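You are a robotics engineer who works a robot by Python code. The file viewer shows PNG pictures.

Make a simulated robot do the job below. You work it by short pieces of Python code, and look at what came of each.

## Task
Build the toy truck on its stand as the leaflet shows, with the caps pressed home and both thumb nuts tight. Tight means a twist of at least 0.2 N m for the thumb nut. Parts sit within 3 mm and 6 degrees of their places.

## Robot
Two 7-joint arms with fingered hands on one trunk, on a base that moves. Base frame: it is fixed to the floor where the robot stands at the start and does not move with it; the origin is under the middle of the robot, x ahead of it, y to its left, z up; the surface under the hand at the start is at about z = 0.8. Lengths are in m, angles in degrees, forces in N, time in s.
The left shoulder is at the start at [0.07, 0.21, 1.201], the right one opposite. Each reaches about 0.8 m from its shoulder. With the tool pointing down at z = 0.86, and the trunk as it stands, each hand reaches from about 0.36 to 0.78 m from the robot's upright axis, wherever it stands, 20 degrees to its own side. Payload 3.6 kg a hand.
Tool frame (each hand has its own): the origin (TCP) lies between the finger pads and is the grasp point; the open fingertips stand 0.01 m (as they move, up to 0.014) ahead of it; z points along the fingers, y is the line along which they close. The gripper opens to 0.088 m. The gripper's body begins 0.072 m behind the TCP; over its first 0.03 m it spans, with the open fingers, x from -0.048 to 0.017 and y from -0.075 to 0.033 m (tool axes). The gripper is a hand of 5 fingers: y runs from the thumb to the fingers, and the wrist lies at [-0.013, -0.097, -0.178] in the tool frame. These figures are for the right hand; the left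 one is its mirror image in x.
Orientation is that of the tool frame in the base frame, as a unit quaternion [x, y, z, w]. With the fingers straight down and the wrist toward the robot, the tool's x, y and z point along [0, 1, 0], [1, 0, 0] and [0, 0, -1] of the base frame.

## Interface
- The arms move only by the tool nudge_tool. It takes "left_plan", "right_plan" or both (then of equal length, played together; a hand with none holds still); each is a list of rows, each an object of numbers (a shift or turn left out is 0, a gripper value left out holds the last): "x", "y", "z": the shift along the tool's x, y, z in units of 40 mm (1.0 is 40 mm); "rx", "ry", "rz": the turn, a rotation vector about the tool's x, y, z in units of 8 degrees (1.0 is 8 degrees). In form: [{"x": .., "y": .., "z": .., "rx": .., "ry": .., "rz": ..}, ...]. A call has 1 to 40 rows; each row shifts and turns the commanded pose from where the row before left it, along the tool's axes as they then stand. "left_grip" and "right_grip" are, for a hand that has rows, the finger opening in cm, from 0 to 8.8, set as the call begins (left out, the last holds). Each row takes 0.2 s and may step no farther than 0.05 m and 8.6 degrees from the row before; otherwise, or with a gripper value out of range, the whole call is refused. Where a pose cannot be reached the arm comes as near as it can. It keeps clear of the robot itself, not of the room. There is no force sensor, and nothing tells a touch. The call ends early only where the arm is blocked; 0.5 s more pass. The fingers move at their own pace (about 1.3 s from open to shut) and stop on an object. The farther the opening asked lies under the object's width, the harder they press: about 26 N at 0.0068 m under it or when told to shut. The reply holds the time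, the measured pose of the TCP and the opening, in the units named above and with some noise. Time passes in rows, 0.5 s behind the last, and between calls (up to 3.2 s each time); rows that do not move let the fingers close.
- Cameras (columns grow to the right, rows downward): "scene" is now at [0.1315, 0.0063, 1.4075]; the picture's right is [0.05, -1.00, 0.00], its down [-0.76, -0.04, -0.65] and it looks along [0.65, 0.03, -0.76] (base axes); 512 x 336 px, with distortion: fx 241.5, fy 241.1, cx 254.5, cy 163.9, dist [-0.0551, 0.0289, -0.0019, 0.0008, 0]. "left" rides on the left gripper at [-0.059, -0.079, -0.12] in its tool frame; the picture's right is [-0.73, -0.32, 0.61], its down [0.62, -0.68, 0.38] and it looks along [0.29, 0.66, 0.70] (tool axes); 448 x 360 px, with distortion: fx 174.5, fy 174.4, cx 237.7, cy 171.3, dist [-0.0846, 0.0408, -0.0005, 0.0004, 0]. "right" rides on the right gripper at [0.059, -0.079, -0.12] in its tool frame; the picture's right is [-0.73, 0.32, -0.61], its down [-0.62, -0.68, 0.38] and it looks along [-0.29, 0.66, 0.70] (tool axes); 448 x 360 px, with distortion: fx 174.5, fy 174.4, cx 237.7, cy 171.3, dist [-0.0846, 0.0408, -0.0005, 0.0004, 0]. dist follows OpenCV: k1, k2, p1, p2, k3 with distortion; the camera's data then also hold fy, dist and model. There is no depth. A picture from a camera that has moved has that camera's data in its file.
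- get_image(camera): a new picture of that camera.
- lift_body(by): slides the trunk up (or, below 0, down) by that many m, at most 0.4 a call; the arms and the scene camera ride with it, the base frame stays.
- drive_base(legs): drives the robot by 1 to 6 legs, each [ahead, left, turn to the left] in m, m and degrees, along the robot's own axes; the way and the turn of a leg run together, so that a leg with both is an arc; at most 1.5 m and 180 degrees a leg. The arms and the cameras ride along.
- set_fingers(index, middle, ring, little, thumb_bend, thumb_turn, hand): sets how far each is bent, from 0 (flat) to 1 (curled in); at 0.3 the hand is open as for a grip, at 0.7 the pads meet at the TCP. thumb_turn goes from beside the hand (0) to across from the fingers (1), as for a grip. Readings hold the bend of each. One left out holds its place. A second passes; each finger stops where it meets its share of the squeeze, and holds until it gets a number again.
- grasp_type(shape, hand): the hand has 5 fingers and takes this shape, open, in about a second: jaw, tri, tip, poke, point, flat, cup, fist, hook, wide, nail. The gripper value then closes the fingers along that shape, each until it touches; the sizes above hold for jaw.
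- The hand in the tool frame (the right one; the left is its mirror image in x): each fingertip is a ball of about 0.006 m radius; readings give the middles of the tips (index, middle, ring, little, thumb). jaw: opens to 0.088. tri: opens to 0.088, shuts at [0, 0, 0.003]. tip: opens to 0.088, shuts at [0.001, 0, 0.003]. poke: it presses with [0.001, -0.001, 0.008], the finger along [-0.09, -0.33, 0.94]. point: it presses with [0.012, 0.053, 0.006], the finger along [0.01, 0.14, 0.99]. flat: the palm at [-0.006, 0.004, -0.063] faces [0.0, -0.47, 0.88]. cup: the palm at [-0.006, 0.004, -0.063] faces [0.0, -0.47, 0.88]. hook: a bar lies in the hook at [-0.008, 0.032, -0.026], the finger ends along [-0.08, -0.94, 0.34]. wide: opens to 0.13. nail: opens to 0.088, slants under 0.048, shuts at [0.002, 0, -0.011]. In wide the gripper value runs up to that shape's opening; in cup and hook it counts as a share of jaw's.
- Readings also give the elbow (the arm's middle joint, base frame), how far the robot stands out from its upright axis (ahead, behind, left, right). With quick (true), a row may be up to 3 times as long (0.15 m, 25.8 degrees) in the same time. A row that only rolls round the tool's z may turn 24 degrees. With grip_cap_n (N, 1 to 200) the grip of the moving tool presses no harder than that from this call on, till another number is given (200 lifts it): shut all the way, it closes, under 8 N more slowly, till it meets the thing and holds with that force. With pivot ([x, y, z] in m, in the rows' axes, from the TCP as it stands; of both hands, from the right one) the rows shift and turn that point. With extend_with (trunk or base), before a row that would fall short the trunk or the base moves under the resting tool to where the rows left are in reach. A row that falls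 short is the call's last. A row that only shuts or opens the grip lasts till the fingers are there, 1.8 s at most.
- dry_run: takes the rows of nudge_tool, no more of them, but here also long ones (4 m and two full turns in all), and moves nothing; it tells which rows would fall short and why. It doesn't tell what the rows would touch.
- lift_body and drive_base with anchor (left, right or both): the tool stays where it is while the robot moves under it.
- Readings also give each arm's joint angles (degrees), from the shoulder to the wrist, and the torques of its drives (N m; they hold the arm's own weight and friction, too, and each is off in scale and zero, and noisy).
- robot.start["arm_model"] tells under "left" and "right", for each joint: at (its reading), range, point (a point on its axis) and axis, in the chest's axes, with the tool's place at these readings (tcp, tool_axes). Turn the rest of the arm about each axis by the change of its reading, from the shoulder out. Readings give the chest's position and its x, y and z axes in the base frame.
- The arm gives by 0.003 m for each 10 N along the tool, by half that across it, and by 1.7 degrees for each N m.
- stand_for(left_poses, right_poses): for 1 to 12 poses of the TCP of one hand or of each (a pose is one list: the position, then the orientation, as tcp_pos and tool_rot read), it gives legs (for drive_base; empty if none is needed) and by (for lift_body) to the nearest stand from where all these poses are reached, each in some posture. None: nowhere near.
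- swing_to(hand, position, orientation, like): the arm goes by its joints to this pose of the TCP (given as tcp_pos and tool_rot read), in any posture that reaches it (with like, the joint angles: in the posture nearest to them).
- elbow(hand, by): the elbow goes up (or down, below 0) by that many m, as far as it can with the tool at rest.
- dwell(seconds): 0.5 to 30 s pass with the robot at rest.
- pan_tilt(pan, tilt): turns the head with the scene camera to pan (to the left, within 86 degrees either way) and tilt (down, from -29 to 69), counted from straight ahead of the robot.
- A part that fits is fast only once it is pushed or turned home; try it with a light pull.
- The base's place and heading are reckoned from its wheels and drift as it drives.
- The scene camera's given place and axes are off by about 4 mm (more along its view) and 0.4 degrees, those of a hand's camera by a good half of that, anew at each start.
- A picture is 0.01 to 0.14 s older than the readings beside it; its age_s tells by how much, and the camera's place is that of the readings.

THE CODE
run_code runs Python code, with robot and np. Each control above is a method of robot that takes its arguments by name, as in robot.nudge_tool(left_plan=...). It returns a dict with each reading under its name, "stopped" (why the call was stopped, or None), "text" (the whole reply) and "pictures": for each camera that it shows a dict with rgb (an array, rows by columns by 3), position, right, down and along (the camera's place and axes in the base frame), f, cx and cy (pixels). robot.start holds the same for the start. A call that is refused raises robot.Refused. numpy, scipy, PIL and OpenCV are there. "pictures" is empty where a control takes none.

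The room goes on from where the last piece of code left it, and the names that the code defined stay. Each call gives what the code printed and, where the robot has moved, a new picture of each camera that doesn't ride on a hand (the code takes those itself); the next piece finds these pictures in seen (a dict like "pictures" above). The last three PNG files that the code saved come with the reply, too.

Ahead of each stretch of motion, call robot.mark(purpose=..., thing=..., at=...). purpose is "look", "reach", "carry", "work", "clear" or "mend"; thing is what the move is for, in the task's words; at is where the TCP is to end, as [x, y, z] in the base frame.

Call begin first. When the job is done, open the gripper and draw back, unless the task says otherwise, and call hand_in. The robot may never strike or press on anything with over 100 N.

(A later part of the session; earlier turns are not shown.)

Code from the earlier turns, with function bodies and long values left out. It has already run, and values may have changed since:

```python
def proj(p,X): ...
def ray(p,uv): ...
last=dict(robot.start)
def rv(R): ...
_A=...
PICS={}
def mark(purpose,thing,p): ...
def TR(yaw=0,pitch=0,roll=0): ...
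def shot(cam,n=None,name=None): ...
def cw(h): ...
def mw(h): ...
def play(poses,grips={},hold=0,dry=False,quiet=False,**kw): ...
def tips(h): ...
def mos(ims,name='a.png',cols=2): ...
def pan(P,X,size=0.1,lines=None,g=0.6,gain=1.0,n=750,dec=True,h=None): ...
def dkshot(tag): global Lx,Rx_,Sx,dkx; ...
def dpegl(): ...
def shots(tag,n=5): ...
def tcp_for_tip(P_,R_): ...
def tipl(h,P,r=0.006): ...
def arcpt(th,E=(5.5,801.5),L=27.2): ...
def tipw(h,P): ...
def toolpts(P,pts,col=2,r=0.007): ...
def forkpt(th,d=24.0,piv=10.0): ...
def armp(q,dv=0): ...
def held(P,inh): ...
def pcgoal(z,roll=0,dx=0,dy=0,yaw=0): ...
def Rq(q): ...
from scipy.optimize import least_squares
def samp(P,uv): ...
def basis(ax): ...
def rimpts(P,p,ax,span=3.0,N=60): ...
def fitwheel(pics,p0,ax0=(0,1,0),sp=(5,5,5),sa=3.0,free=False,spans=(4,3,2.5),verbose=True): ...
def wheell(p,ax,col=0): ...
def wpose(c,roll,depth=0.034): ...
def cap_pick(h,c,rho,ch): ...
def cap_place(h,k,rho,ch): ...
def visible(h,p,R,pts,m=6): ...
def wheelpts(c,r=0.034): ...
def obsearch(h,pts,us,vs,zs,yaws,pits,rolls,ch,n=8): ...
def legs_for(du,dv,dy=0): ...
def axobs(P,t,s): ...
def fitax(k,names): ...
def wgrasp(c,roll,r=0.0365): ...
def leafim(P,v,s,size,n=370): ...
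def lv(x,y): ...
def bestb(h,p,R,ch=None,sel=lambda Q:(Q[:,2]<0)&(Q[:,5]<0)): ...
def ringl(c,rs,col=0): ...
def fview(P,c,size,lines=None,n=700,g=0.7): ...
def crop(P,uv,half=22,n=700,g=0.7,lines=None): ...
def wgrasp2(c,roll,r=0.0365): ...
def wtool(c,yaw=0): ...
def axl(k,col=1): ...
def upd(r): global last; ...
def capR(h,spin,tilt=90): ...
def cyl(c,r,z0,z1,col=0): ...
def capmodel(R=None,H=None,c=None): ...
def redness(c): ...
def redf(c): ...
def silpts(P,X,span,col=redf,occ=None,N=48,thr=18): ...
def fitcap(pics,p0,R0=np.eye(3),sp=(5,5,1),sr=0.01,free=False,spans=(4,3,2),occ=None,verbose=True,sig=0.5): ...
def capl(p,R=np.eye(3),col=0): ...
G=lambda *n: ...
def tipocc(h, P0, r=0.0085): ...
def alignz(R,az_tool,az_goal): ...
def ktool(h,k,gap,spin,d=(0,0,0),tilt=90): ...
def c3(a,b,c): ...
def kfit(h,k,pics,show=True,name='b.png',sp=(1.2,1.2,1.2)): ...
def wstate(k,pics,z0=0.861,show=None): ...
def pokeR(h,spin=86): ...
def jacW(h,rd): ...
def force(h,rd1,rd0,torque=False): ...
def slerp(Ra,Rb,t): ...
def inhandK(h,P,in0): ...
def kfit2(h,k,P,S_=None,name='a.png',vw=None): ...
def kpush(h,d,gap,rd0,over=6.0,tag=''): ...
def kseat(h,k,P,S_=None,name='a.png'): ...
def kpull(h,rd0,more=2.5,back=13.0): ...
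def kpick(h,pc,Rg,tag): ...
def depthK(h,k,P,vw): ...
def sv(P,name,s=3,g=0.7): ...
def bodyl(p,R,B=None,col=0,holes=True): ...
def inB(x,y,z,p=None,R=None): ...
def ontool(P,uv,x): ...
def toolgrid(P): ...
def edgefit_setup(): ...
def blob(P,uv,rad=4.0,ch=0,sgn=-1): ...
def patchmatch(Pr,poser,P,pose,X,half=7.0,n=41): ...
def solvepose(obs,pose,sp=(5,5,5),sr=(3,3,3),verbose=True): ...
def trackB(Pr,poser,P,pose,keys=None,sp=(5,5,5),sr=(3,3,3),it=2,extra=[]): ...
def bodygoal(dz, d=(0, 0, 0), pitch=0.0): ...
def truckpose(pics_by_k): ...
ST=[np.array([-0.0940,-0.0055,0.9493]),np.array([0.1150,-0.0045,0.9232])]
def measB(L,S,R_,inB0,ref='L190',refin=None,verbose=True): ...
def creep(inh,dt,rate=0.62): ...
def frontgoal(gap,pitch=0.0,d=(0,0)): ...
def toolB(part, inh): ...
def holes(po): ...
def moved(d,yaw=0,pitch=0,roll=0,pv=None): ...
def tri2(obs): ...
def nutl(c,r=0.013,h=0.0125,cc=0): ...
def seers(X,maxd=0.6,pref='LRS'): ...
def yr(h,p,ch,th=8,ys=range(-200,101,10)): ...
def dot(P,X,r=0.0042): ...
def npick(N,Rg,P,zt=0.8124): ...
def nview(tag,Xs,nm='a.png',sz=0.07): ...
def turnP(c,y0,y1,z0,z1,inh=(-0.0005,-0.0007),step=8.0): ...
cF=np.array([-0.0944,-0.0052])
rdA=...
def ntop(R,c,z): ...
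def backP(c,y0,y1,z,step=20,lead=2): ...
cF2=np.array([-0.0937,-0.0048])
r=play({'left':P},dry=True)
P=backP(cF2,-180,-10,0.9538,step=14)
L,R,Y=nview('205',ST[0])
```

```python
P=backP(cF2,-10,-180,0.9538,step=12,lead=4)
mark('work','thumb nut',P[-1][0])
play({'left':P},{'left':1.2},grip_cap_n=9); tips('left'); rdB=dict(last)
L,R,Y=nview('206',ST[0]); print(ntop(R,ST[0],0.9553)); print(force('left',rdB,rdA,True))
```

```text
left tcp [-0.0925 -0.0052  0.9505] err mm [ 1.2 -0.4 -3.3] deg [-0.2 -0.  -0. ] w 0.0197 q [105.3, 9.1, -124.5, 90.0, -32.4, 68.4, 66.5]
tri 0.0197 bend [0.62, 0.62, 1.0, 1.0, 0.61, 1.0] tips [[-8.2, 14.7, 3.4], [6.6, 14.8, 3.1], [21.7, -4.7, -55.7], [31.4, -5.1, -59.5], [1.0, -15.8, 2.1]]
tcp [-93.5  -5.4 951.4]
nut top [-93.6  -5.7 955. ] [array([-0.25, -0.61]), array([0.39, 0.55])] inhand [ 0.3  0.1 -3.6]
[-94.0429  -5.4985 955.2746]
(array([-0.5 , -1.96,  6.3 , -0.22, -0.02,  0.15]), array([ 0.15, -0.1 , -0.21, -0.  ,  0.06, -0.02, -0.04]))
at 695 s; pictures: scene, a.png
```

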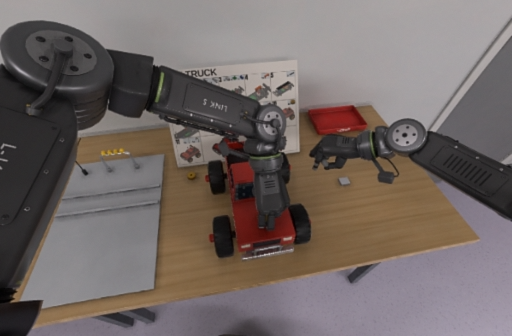

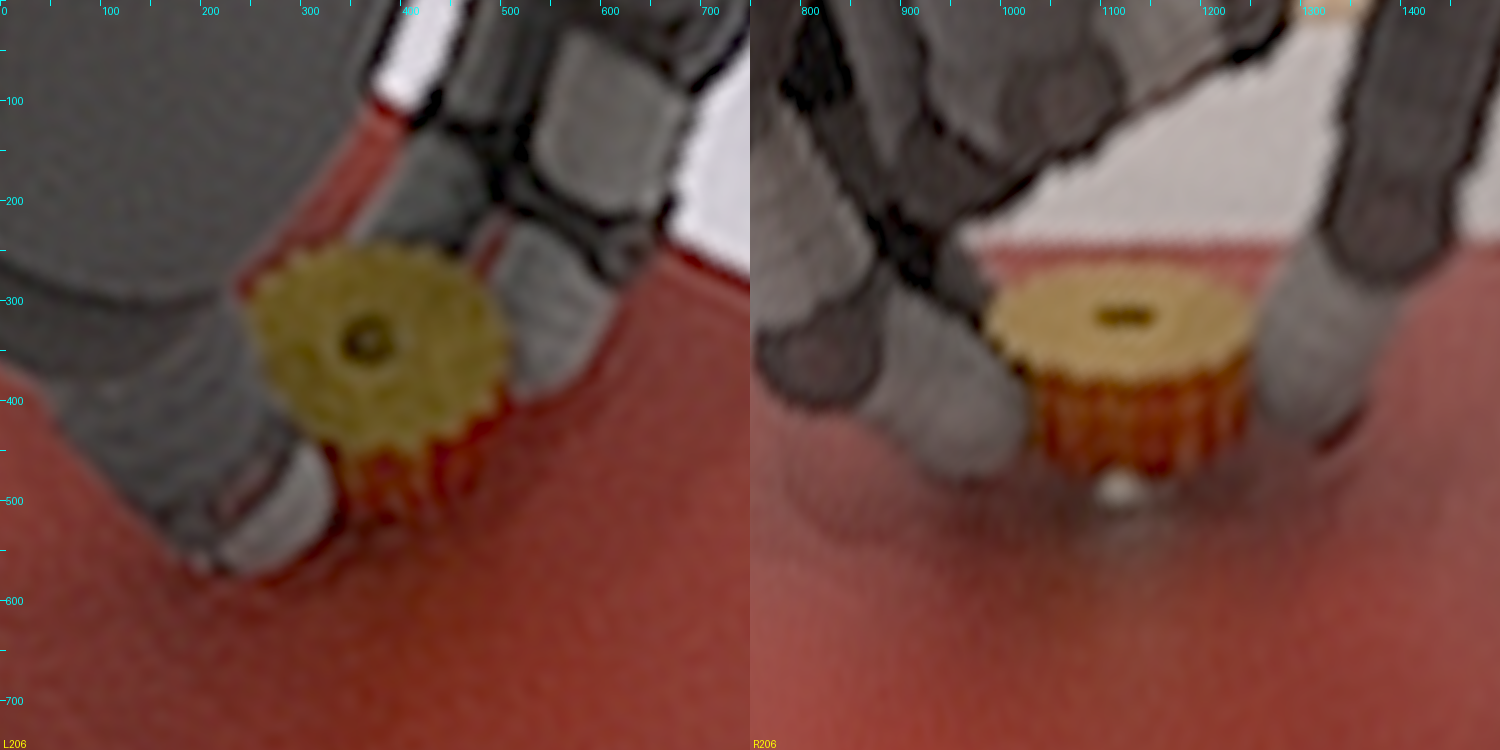

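```python
NL=[]
def cycle(c,y0,y1,ztop,ycur,zmax,cap=9,g=1.2,opn=4.4,stepb=15,stepf=12,cs=None):
    cs=c if cs is None else cs
    z=min(zmax,ztop-0.0004)
    P=backP(c,ycur,y0,z,step=stepb); mark('work','thumb nut',P[-1][0])
    play({'left':P},{'left':opn},quiet=True)
    P=backP(c,y0,y1,z,step=stepf,lead=3)
    play({'left':P},{'left':g},grip_cap_n=cap,quiet=True)
    R=shot('right',12); T=ntop(R,cs,ztop-0.0005); NL.append((T,dict(last),R))
    pm,Rm=mw('left'); pc_,Rc_=cw('left')
    print('top',T.round(2),'err',((pm-pc_)*1000).round(1),rv(Rm@Rc_.T).round(1),'w',last['left_grip_width'],(np.array(last['left_fingertips'])[[0,1,4]]*1000).round(1).tolist(),'tq',last['left_joint torques'])
    return T[2]/1000
zt=0.95527; yc=-180
for i in range(3):
    z2=cycle(cF2,-10,-185,zt,yc,0.9538,cs=ST[0]); yc=-185; d=zt-z2; zt=z2
    if d<0.00035: break
L,R,Y=nview('207',ST[0])
```

```text
top [-93.93  -5.5  954.14] err [ 0.1  0.  -2.6] [-0.1  0.1  0.1] w 0.0194 [[-6.9, 15.1, 2.9], [8.1, 15.5, 3.2], [1.1, -16.2, 2.2]] tq [13.89, 0.34, 4.8, -2.12, 0.25, -0.13, -0.1]
top [-93.49  -5.52 953.27] err [-0.2  0.3 -2.7] [-0.1  0.2 -0.2] w 0.0191 [[-8.2, 14.8, 3.1], [8.2, 16.7, 3.2], [1.4, -15.7, 1.6]] tq [14.51, 0.4, 6.71, -2.68, 0.39, -0.47, -0.19]
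top [-93.46  -5.52 953.64] err [-0.9 -1.1 -2.6] [-0.2 -0.  -0.5] w 0.0196 [[-8.3, 14.5, 3.9], [8.3, 13.6, 3.0], [-0.8, -17.5, 1.7]] tq [15.0, 1.1, 4.9, -1.92, 0.28, 0.12, -0.09]
tcp [-94.8  -6.2 950.7]
nut top [-93.7  -5.8 953.9] [array([0.12, 0.24]), array([-0.15, -0.22])] inhand [-0.5 -1.1 -3.3]
at 724 s; pictures: scene, a.png
```

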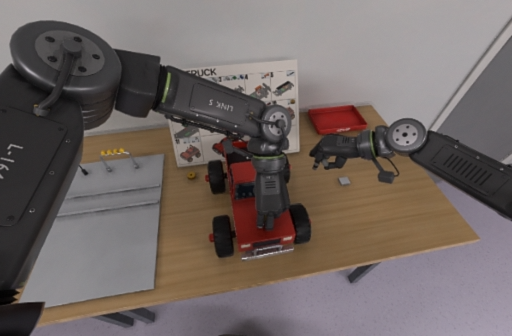

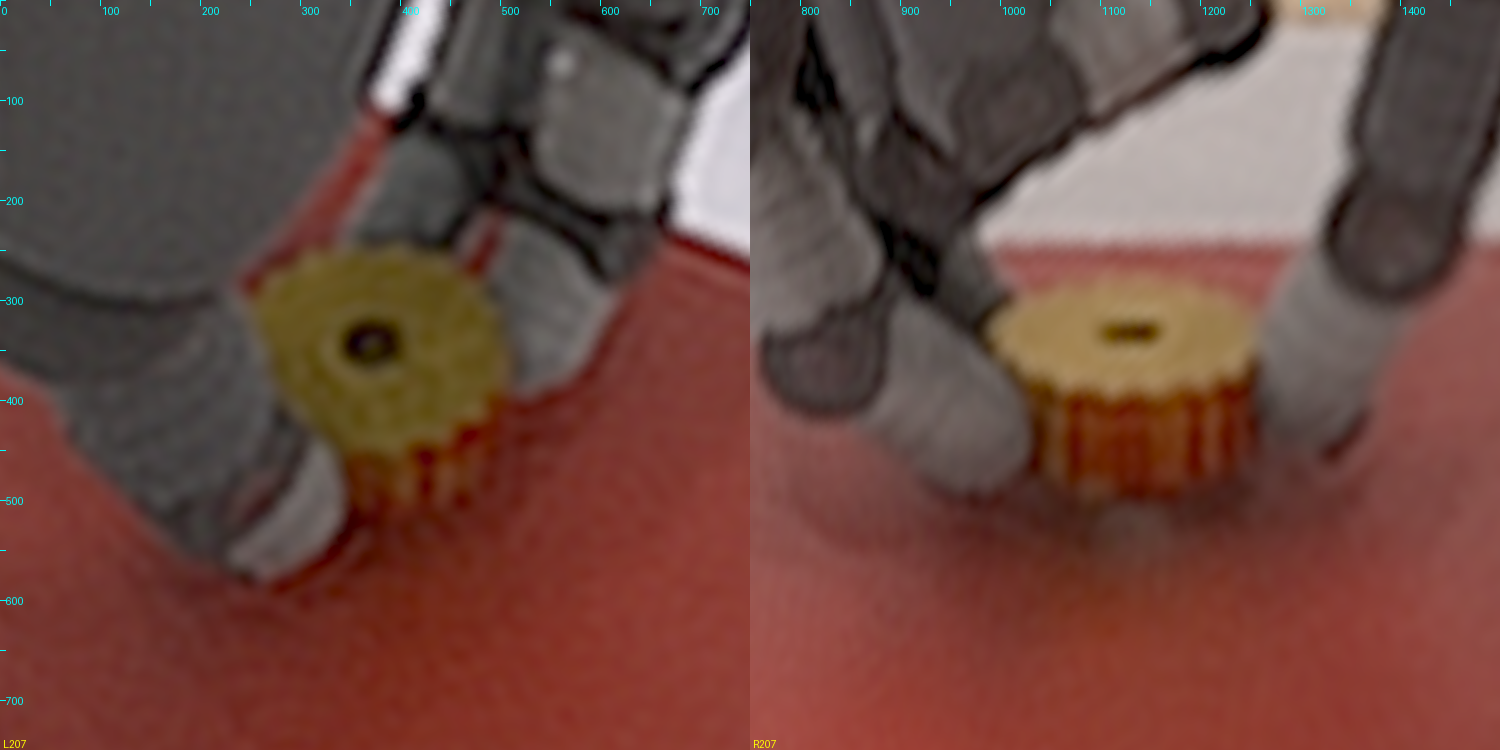

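```python
ref=PICS['R205']
def samepose(P,ref):
    Q=dict(P)
    for k in ('position','right','down','along'): Q[k]=ref[k]
    Q.pop('dec',None); return Q
APG=np.array([-0.052,-0.053,0.943])
uvp=blob(ref,proj(ref,APG).ravel(),7,0,-1)[0]; print(uvp)
seq=[('202',PICS['R202'],0.9604),('203',PICS['R203'],0.9563),('204',PICS['R204'],0.9558),('205',PICS['R205'],0.9558),('206',PICS['R206'],0.9553)]+[('c%d'%i,x[2],x[0][2]/1000) for i,x in enumerate(NL)]+[('207',PICS['R207'],0.9537)]
for k,P,z in seq:
    Q=samepose(P,ref); print(k,ntop(Q,ST[0],z).round(2),(blob(Q,uvp,7,0,-1)[0]-uvp).round(2),((P['position']-ref['position'])*1000).round(2))
mos([pan(samepose(P,ref),ST[0],0.045,n=490) for k,P,z in seq[2:]],'a.png',3)
```

```text
[152.7134 121.8866]
202 [-93.8   -5.51 960.51] [ 0.08 -0.23] [ 0.03 -0.1   0.05]
203 [-94.33  -5.49 956.21] [-0.03 -0.31] [ 0.08 -0.08  0.05]
204 [-93.97  -5.5  955.92] [ 0.43 -0.41] [-0.23 -0.28 -0.1 ]
205 [-94.1   -5.5  955.79] [-0.  0.] [0. 0. 0.]
206 [-94.14  -5.5  955.05] [ 0.32 -0.06] [0.14 0.41 0.1 ]
c0 [-94.3   -5.49 954.53] [ 0.32 -0.04] [ 0.07  0.29 -0.2 ]
c1 [-93.74  -5.51 953.86] [0.32 0.26] [-0.09 -0.55 -0.  ]
c2 [-93.93  -5.5  953.63] [ 0.34 -0.05] [ 0.15 -0.32  0.4 ]
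207 [-93.94  -5.5  953.63] [ 0.35 -0.05] [ 0.15 -0.32  0.4 ]
at 724 s; pictures: a.png
```

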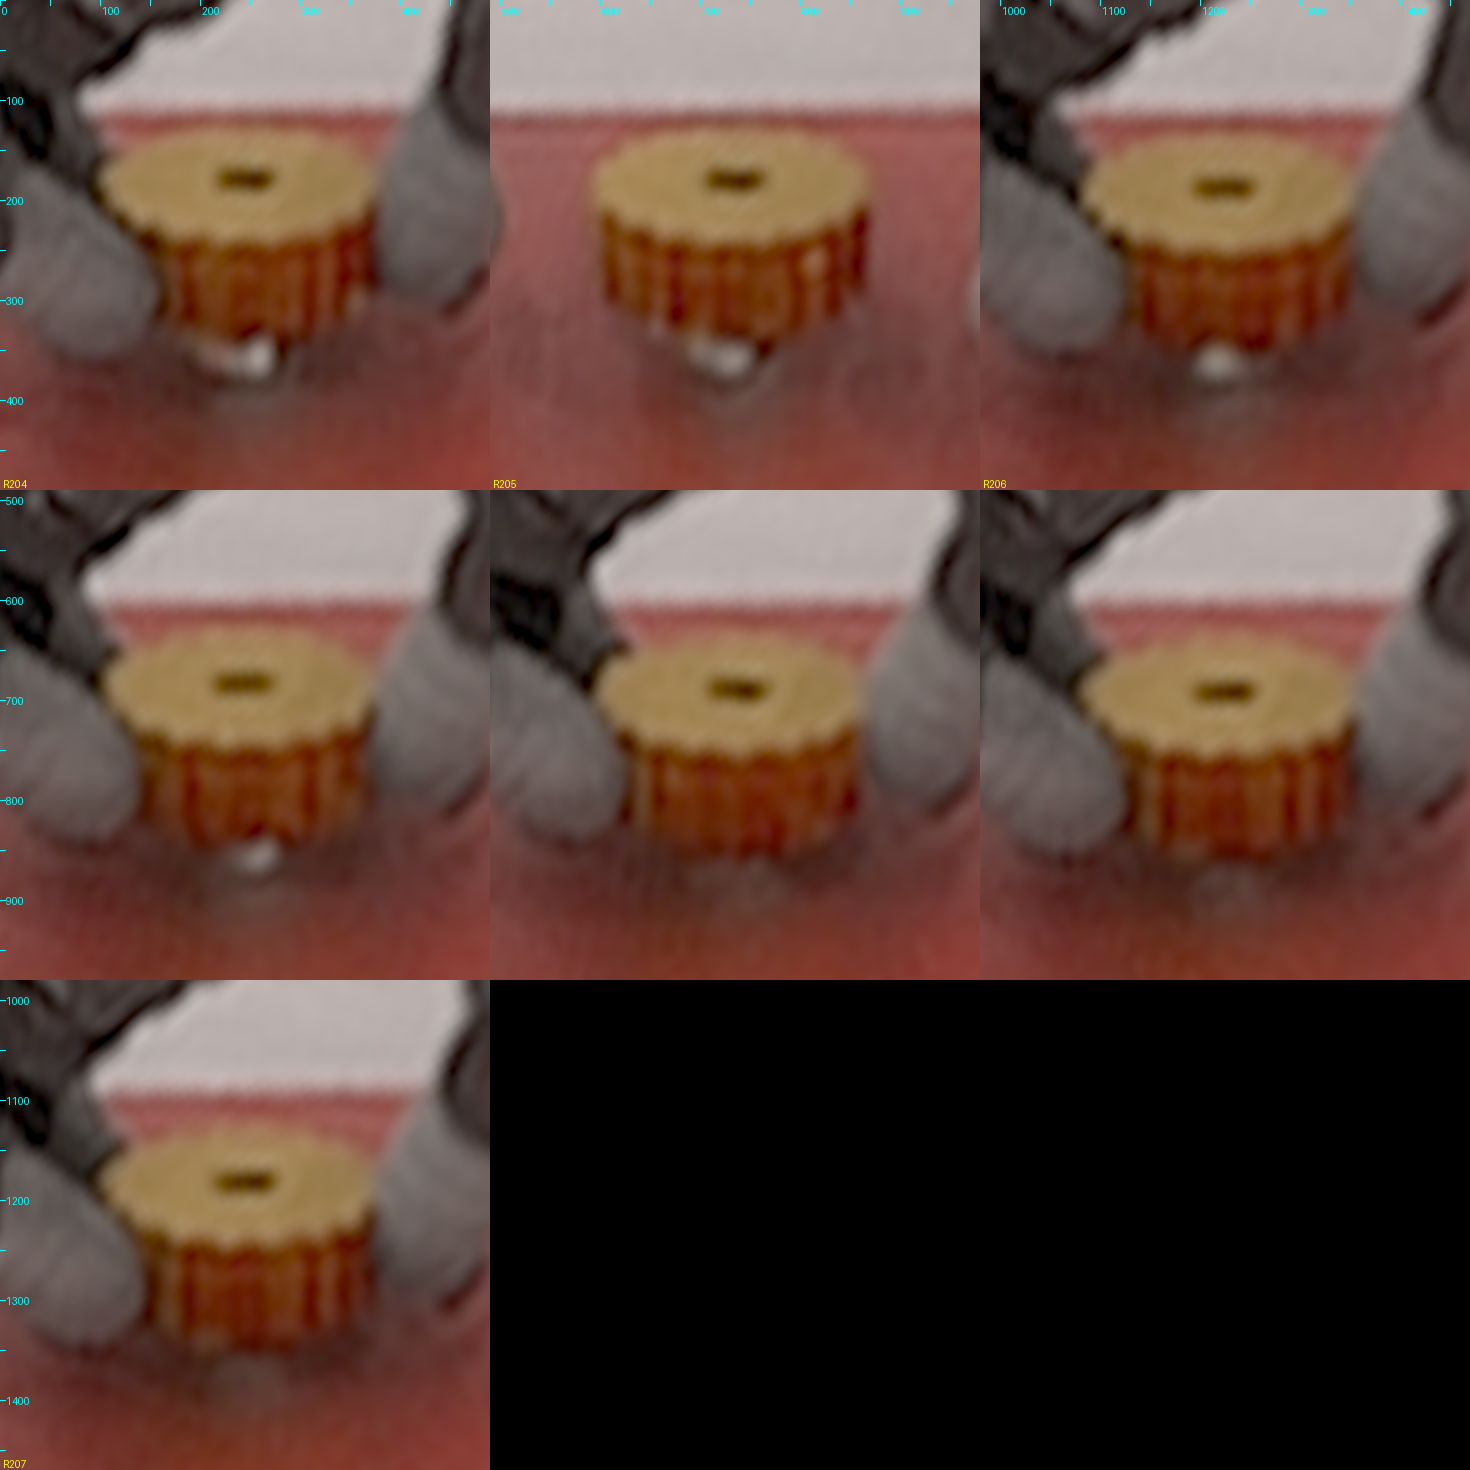

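```python
def onvert(P,uv,c):
    d=ray(P,uv); o=P['position']; t=((np.array(c[:2])-o[:2])@d[:2])/(d[:2]@d[:2]); return (o+t*d)*1000
def nmeasF(P,z):
    Q=samepose(P,ref); T=ntop(Q,ST[0],z); dp=onvert(Q,blob(Q,uvp,7,0,-1)[0],APG)-onvert(ref,uvp,APG); return T-[0,0,dp[2]],dp
for k,P,z in seq: print(k,*[x.round(2) for x in nmeasF(P,z)])
def cycle(c,y0,y1,ztop,ycur,zmax,meas_,cap=9,g=1.2,opn=4.4,stepb=15,stepf=12,dz=-0.0002):
    z=min(zmax,ztop+dz)
    P=backP(c,ycur,y0,z,step=stepb); mark('work','thumb nut',P[-1][0])
    play({'left':P},{'left':opn},quiet=True)
    P=backP(c,y0,y1,z,step=stepf,lead=3)
    play({'left':P},{'left':g},grip_cap_n=cap,quiet=True)
    R=shot('right',12); T,dp=meas_(R,ztop-0.0005); NL.append((T,dict(last),R))
    pm,Rm=mw('left'); pc_,Rc_=cw('left')
    print('top',T.round(2),dp.round(1),'err',((pm-pc_)*1000).round(1),rv(Rm@Rc_.T).round(1),'w',last['left_grip_width'],(np.array(last['left_fingertips'])[[0,1,4]]*1000).round(1).tolist(),'tq',last['left_joint torques'])
    return T[2]/1000
zt=nmeasF(PICS['R207'],0.9536)[0][2]/1000
for i in range(3):
    z2=cycle(cF2,-10,-185,zt,yc,0.9538,nmeasF); yc=-185; d=zt-z2; zt=z2
    if d<0.0003: break
L,R,Y=nview('208',ST[0])
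```

```text
202 [-93.8   -5.51 960.2 ] [-0.05  0.01  0.3 ]
203 [-94.33  -5.49 955.9 ] [-0.18  0.05  0.31]
204 [-93.97  -5.5  955.19] [ 0.13 -0.04  0.73]
205 [-94.1   -5.5  955.79] [-0.  0. -0.]
206 [-94.14  -5.5  954.78] [ 0.23 -0.06  0.28]
c0 [-94.3   -5.49 954.27] [ 0.23 -0.06  0.26]
c1 [-93.74  -5.51 953.93] [ 0.38 -0.1  -0.06]
c2 [-93.93  -5.5  953.35] [ 0.24 -0.07  0.28]
207 [-93.94  -5.5  953.34] [ 0.25 -0.07  0.29]
top [-93.45  -5.52 952.62] [ 0.7 -0.2  0.5] err [-0.5 -0.1 -1.9] [-0.1 -0.1 -0.3] w 0.018 [[-7.8, 14.3, 4.6], [7.8, 13.8, 4.4], [-0.1, -17.2, 2.4]] tq [15.07, 1.26, 5.58, -3.14, 0.03, -0.19, -0.15]
top [-93.77  -5.51 952.21] [ 0.4 -0.1  0.5] err [ 0.3  0.4 -2.7] [ 0.1  0.3 -0.3] w 0.0193 [[-8.0, 14.7, 3.0], [7.4, 16.1, 2.9], [-0.2, -16.9, 2.2]] tq [14.75, 0.44, 5.93, -2.35, 0.58, -0.06, -0.11]
top [-94.11  -5.5  952.09] [ 0.2 -0.   0.1] err [ 0.6 -0.6 -2.3] [-0.1 -0.1 -0.5] w 0.0198 [[-7.7, 15.0, 2.9], [8.6, 15.3, 2.9], [-1.0, -16.3, 1.9]] tq [14.63, 0.76, 5.41, -2.2, 0.39, 0.12, -0.12]
tcp [-93.6  -6.  949.4]
nut top [-93.6  -5.9 952.4] [array([0.05, 0.09]), array([-0.06, -0.09])] inhand [-0.1 -0.  -3. ]
at 752 s; pictures: scene, a.png
```

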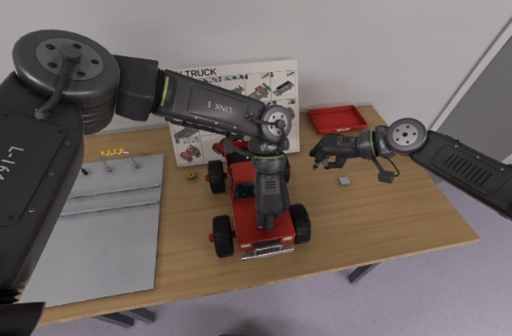

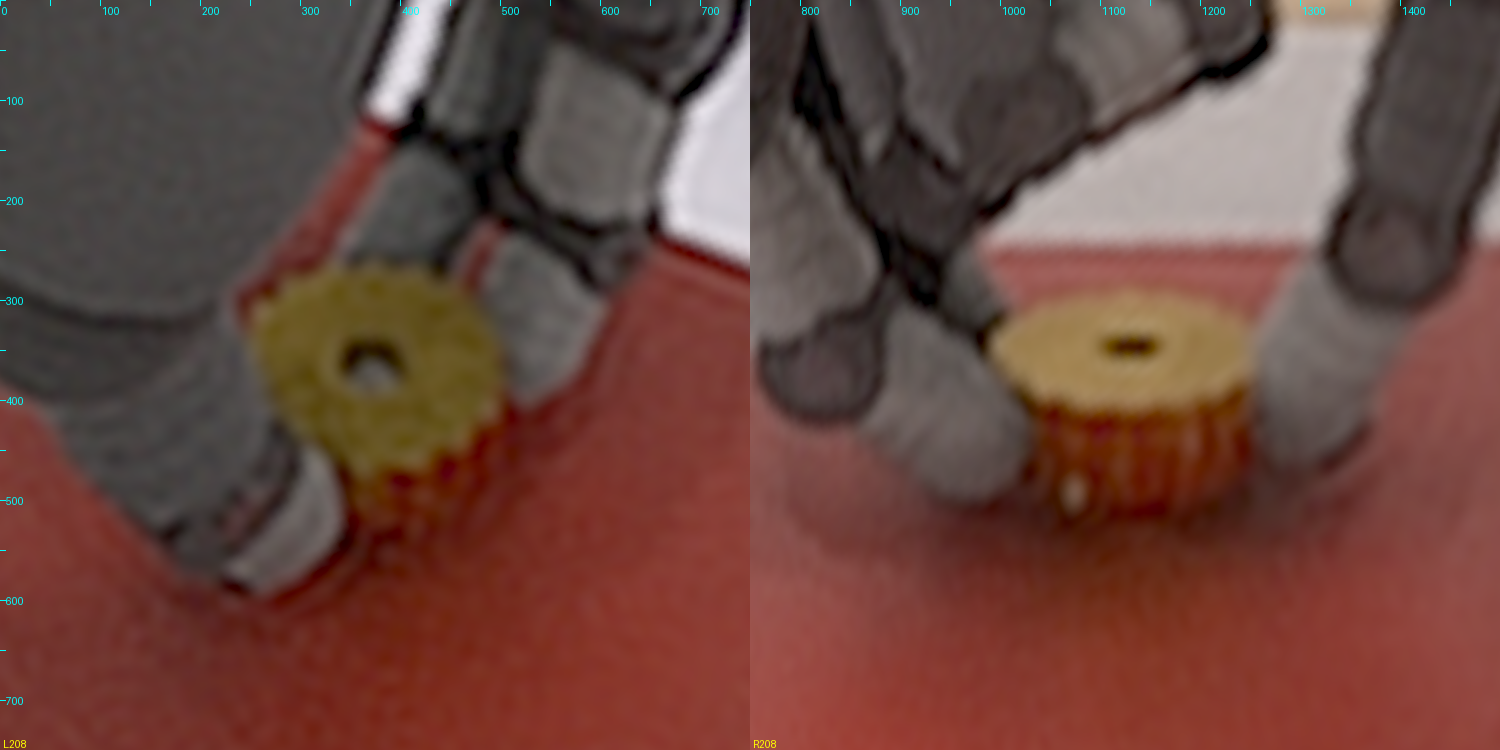

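```python
def nmeasF2(P,z):
    T,dp=nmeasF(P,z); return T+[0,0,dp[2]*0.6],dp
zt=nmeasF2(NL[-1][2],0.952)[0][2]/1000; print(zt)
for i in range(3):
    z2=cycle(cF2,-10,-185,zt,yc,0.9538,nmeasF2); yc=-185; d=zt-z2; zt=z2
    if d<0.00025 or abs(last['left_joint torques'][6]+0.125)>0.1: break
L,R,Y=nview('209',ST[0])
```

```text
0.9521574909531142
top [-94.29  -5.49 952.34] [-0.2  0.1  0.4] err [ 0.4 -1.8 -1.9] [-0.   0.3 -0.3] w 0.0208 [[-7.7, 15.9, 3.0], [6.8, 14.2, 3.1], [2.0, -16.5, 1.6]] tq [14.41, 1.52, 4.48, -1.26, 0.36, 0.5, 0.03]
tcp [-94.5  -6.8 949.9]
nut top [-94.   -5.5 952.2] [array([0.17, 0.35]), array([-0.22, -0.33])] inhand [-1.3 -0.4 -2.3]
at 762 s; pictures: scene, a.png
```

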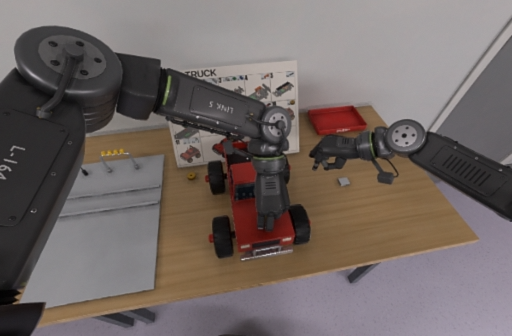

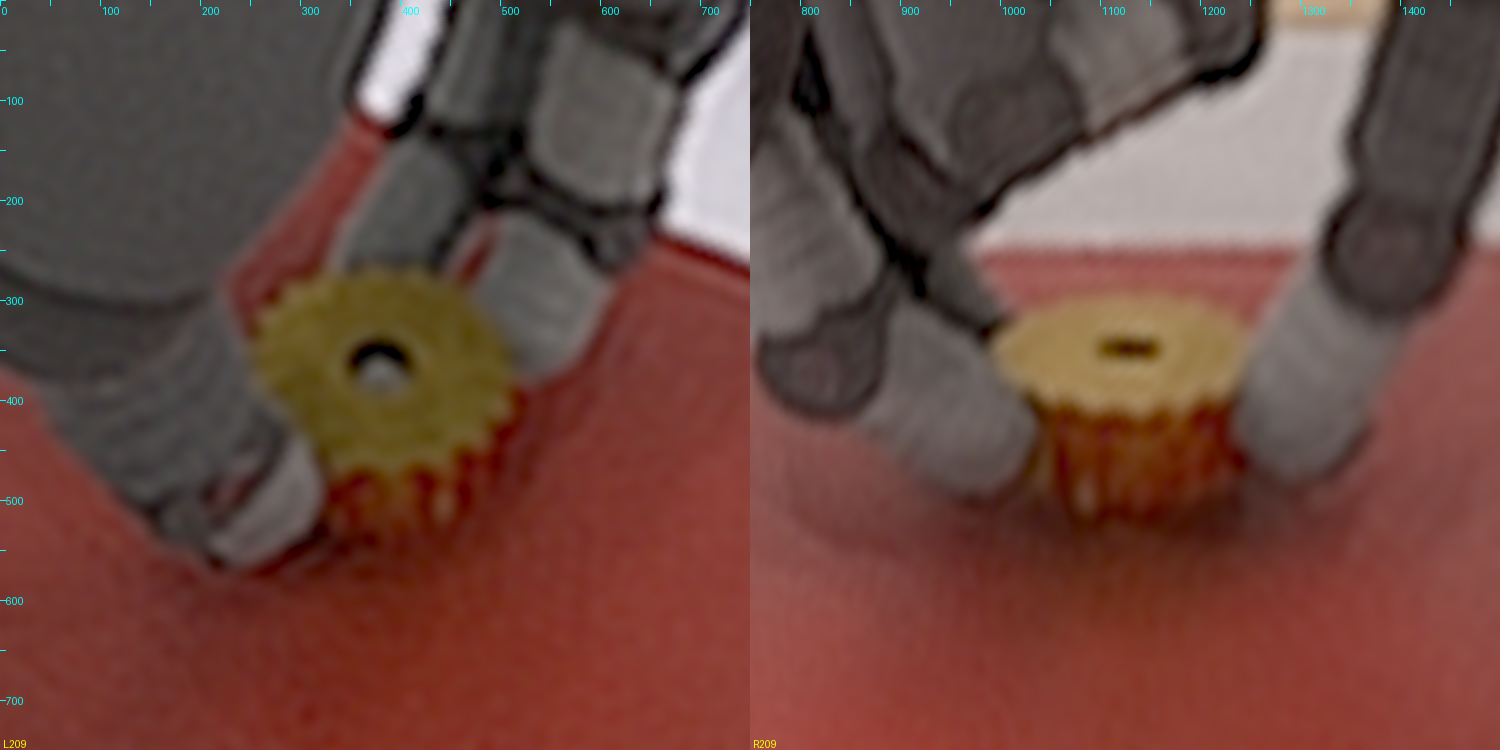

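```python
free=[x[1] for x in NL[:-1]]
for x in NL: print(np.round(x[1]['left_joint angles'],1),x[1]['left_joint torques'])
def meanrd(rds):
    r=dict(rds[-1]); r['left_joint torques']=np.mean([x['left_joint torques'] for x in rds],0).tolist(); return r
m0=meanrd(free)
for x in NL: print(*force('left',x[1],m0,True))
print(jacW('left',last).round(3))
```

```text
[ 105.2    7.4 -124.8   88.5  -32.7   71.2   63. ] [13.89, 0.34, 4.8, -2.12, 0.25, -0.13, -0.1]
[ 103.5    8.7 -122.3   88.5  -35.4   72.6   64.5] [14.51, 0.4, 6.71, -2.68, 0.39, -0.47, -0.19]
[ 105.3    7.4 -124.7   88.7  -32.8   71.2   62.7] [15.0, 1.1, 4.9, -1.92, 0.28, 0.12, -0.09]
[ 103.4    8.4 -122.5   88.4  -35.5   72.4   64.5] [15.07, 1.26, 5.58, -3.14, 0.03, -0.19, -0.15]
[ 104.2    7.6 -124.1   88.   -33.7   71.9   63.1] [14.75, 0.44, 5.93, -2.35, 0.58, -0.06, -0.11]
[ 103.4    8.4 -122.1   88.4  -35.8   72.7   64.7] [14.63, 0.76, 5.41, -2.2, 0.39, 0.12, -0.12]
[ 104.2    7.6 -123.9   88.2  -33.7   71.7   63.2] [14.41, 1.52, 4.48, -1.26, 0.36, 0.5, 0.03]
[-0.46 -0.1  -2.28  0.13  0.   -0.01] [ 0.1  -0.07 -0.14 -0.    0.04 -0.02 -0.03]
[ 0.25 -2.6   0.02  0.01  0.1  -0.07] [-0.26  0.16  0.36  0.   -0.1   0.05  0.07]
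[-1.56  3.43  0.99 -0.35 -0.41  0.19] [ 0.17 -0.12 -0.24 -0.    0.07 -0.03 -0.05]
[ 2.24 -0.35  0.1   0.03  0.11 -0.03] [-0.07  0.04  0.1   0.   -0.03  0.01  0.02]
[-0.17 -1.05  0.76  0.15  0.15 -0.04] [ 0.03 -0.02 -0.04 -0.    0.01 -0.   -0.01]
[-0.19  0.69  0.4   0.03  0.06 -0.04] [ 0.02 -0.02 -0.03 -0.    0.01 -0.   -0.01]
[-3.01  6.31  0.98 -0.57 -0.44  0.34] [ 0.05 -0.03 -0.07 -0.    0.02 -0.01 -0.01]
[[ 0.25  -0.062  0.311 -0.239 -0.971 -0.003]
 [ 0.263  0.181  0.054 -0.238  0.056  0.97 ]
 [-0.096 -0.31   0.251 -0.965  0.102 -0.242]
 [-0.351  0.122 -0.036  0.26   0.508 -0.821]
 [-0.163 -0.061  0.081 -0.07   0.858  0.509]
 [-0.056  0.185  0.053  0.751  0.381 -0.54 ]
 [-0.007  0.03   0.008  0.602 -0.057  0.797]]
at 762 s; pictures: none, as the robot has not moved
```

```python
cF3=np.array([-0.0937,-0.0052])
P=backP(cF3,-185,-125,0.9522,step=12); mark('work','thumb nut',P[-1][0])
play({'left':P},{'left':4.0})
L,R,Y=nview('210',ST[0]); print(nmeasF2(R,0.952))
```

```text
left tcp [-0.094  -0.0035  0.9503] err mm [-0.3  1.7 -1.9] deg [ 0.   0.  -0.4] w 0.0404 q [112.6, 20.8, -132.3, 110.1, -32.5, 28.1, 108.7]
tcp [-94.1  -4.6 950.5]
nut top [-94.8  -4.2 951.4] [array([-0.47,  0.97]), array([-0.97, -0.55])] inhand [-0.8  0.  -0.9]
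(array([-94.5038,  -5.483 , 952.3289]), array([-0.3465,  0.0927,  0.1499]))
at 765 s; pictures: scene, a.png
```

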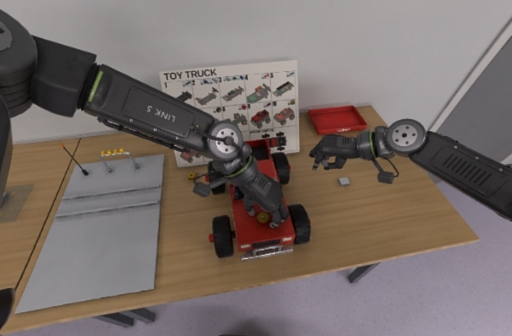

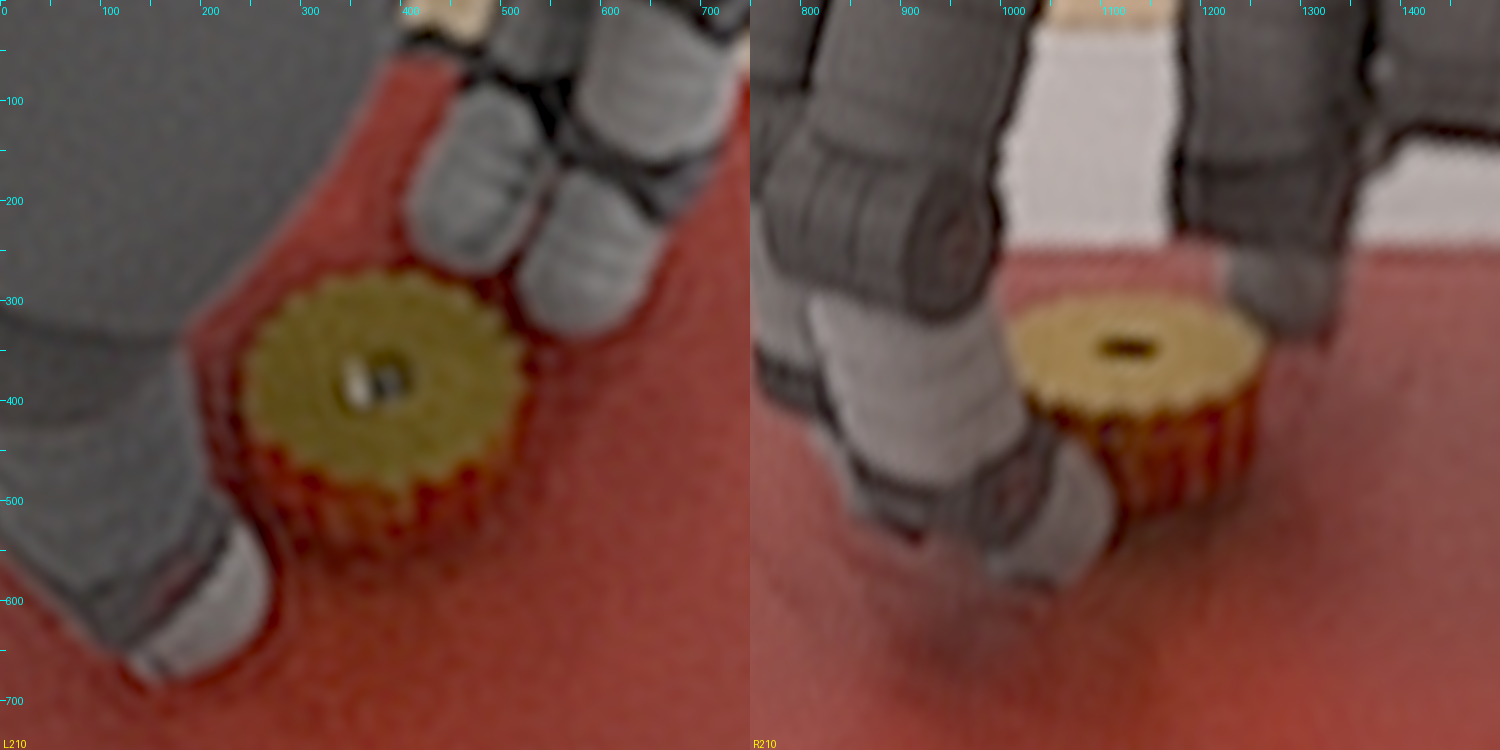

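```python
def yel(a): return a[...,1]-0.55*a[...,2]-0.25*a[...,0]
def ribs(P,c,N=None,R_=0.0122,show=False):
    # centre from the rim, then the rib phase on the near half
    c=np.array(c,float); th=np.radians(np.arange(0,360,1.5)); U=np.c_[np.cos(th),np.sin(th),0*th]
    az=np.arctan2(*(P['position']-c)[[1,0]])
    rr=np.arange(0.009,0.0165,0.0001)
    for it in range(3):
        Y=np.array([yel(samp(P,proj(P,c+r*U))) for r in rr]); lv=np.median(Y[:8]); 
        ed=np.full(len(th),np.nan)
        for j in range(len(th)):
            k=np.where(Y[:,j]<0.6*lv)[0]
            if len(k) and k[0]>5: ed[j]=rr[k[0]-1]+0.0001*(Y[k[0]-1,j]-0.6*lv)/(Y[k[0]-1,j]-Y[k[0],j])
        ok=np.isfinite(ed)
        r=least_squares(lambda x:(x[0]+x[1]*U[ok,0]+x[2]*U[ok,1]-ed[ok]*1000),[12.3,0,0],loss='cauchy',f_scale=0.3)
        c[:2]+=r.x[1:]/1000
    res=np.where(ok,ed*1000-r.x[0],0); good=ok&(np.abs(res)<0.9); res[~good]=0
    sp={n:(res*np.exp(-1j*n*th)).sum()/good.sum()*2 for n in range(12,25)}
    if show: print({n:round(abs(v),2) for n,v in sp.items()})
    N=N or max(sp,key=lambda n:abs(sp[n]))
    return N,round(float(-np.degrees(np.angle(sp[N]))/N),1),round(abs(sp[N]),2),(c*1000).round(1),r.x[0].round(2),int(good.sum())
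for k,z in (('L205',0.9558),('L206',0.9552),('L207',0.9536),('L208',0.9522),('L209',0.9522),('L210',0.9522)): print(k,ribs(PICS[k],[-0.094,-0.0055,z],show=True))
```

```text
{12: np.float64(0.02), 13: np.float64(0.01), 14: np.float64(0.02), 15: np.float64(0.03), 16: np.float64(0.03), 17: np.float64(0.04), 18: np.float64(0.08), 19: np.float64(0.03), 20: np.float64(0.02), 21: np.float64(0.0), 22: np.float64(0.01), 23: np.float64(0.0), 24: np.float64(0.0)}
L205 (18, -0.5, np.float64(0.08), array([-95.1,  -5.4, 955.8]), np.float64(11.85), 240)
{12: np.float64(0.05), 13: np.float64(0.03), 14: np.float64(0.05), 15: np.float64(0.06), 16: np.float64(0.05), 17: np.float64(0.04), 18: np.float64(0.11), 19: np.float64(0.06), 20: np.float64(0.04), 21: np.float64(0.01), 22: np.float64(0.02), 23: np.float64(0.02), 24: np.float64(0.01)}
L206 (18, -8.7, np.float64(0.11), array([-93.5,  -5.2, 955.2]), np.float64(11.9), 210)
{12: np.float64(0.01), 13: np.float64(0.02), 14: np.float64(0.05), 15: np.float64(0.07), 16: np.float64(0.11), 17: np.float64(0.05), 18: np.float64(0.11), 19: np.float64(0.06), 20: np.float64(0.02), 21: np.float64(0.03), 22: np.float64(0.01), 23: np.float64(0.04), 24: np.float64(0.03)}
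L207 (16, -6.5, np.float64(0.11), array([-94.2,  -5.8, 953.6]), np.float64(12.02), 195)
{12: np.float64(0.06), 13: np.float64(0.01), 14: np.float64(0.01), 15: np.float64(0.03), 16: np.float64(0.03), 17: np.float64(0.04), 18: np.float64(0.11), 19: np.float64(0.01), 20: np.float64(0.01), 21: np.float64(0.02), 22: np.float64(0.03), 23: np.float64(0.04), 24: np.float64(0.07)}
L208 (18, 9.7, np.float64(0.11), array([-93.4,  -5.5, 952.2]), np.float64(11.89), 199)
{12: np.float64(0.06), 13: np.float64(0.04), 14: np.float64(0.03), 15: np.float64(0.03), 16: np.float64(0.07), 17: np.float64(0.02), 18: np.float64(0.08), 19: np.float64(0.04), 20: np.float64(0.05), 21: np.float64(0.03), 22: np.float64(0.04), 23: np.float64(0.02), 24: np.float64(0.02)}
L209 (18, -5.7, np.float64(0.08), array([-93.5,  -4.6, 952.2]), np.float64(11.93), 221)
{12: np.float64(0.04), 13: np.float64(0.01), 14: np.float64(0.02), 15: np.float64(0.03), 16: np.float64(0.04), 17: np.float64(0.02), 18: np.float64(0.08), 19: np.float64(0.01), 20: np.float64(0.02), 21: np.float64(0.01), 22: np.float64(0.01), 23: np.float64(0.01), 24: np.float64(0.01)}
L210 (18, -5.1, np.float64(0.08), array([-94.9,  -3.3, 952.2]), np.float64(11.77), 240)
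at 765 s; pictures: none, as the robot has not moved
```

```python
cF4=np.array([-0.0940,-0.0055])
mark('work','thumb nut',[cF4[0],cF4[1],0.951])
y=-125; TT=[]
for i,y2 in enumerate((-140,-155,-170,-185)):
    P=backP(cF4,y,y2,0.9512,step=5,lead=4 if i==0 else 0); y=y2
    play({'left':P},{'left':1.0},grip_cap_n=20,quiet=True)
    Q=shot('left',10); TT.append((Q,dict(last))); pm,Rm=mw('left'); pc_,Rc_=cw('left')
    print(y2,ribs(Q,[-0.094,-0.0055,0.9522],18),'err',((pm-pc_)*1000).round(1),rv(Rm@Rc_.T).round(1),'w',last['left_grip_width'],(np.array(last['left_fingertips'])[[0,1,4]]*1000).round(1).tolist(),'tq',last['left_joint torques'])
    if last['left_grip_width']<0.013 or abs(last['left_fingertips'][4][0])>0.007: break
print(force('left',last,m0,True))
mos([pan(q,[-0.094,-0.0055,0.95],0.06) for q,_ in TT],'b.png',2)
L,R,Y=nview('211',ST[0]); print(nmeasF2(R,0.952))
```

```text
-140 (18, -6.2, np.float64(0.11), array([-94.4,  -4.1, 952.2]), np.float64(11.86), 114) err [ 1.1 -0.4 -0.5] [ 0.   0.  -0.3] w 0.0185 [[-6.8, 14.6, 3.4], [7.7, 12.1, 1.4], [-3.2, -15.9, 2.1]] tq [11.77, -0.73, 4.64, 0.33, 0.5, 0.64, -0.07]
-155 (18, 1.6, np.float64(0.13), array([-95.2,  -4. , 952.2]), np.float64(11.92), 139) err [-0.5 -0.2 -1.2] [-0.2  0.2 -0.3] w 0.0175 [[-6.8, 14.6, 3.4], [7.8, 12.7, 2.5], [-1.8, -15.2, 2.4]] tq [11.98, -0.56, 5.04, -0.32, 0.41, 0.37, -0.12]
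-170 (18, 6.1, np.float64(0.13), array([-92.9,  -1.6, 952.2]), np.float64(11.79), 199) err [-2.5 -1.2 -1.5] [-0.1  0.2 -0.6] w 0.0162 [[-7.4, 14.1, 3.7], [7.5, 11.4, 2.7], [10.4, -8.0, -1.0]] tq [14.02, 2.26, 3.67, -1.38, -0.3, 0.95, -0.01]
(array([-1.68,  8.58, -0.27, -0.52, -0.49,  0.21]), array([-0.18,  0.11,  0.25,  0.  , -0.07,  0.03,  0.05]))
tcp [-98.   -6.6 950.2]
nut top [-96.3  -2.9 951.4] [array([-0.61, -2.17]), array([1.48, 1.78])] inhand [-3.3 -2.3 -1.2]
(array([-97.0823,  -5.4318, 953.4024]), array([ 0.4457, -0.1214,  2.1277]))
at 769 s; pictures: scene, b.png, a.png
```

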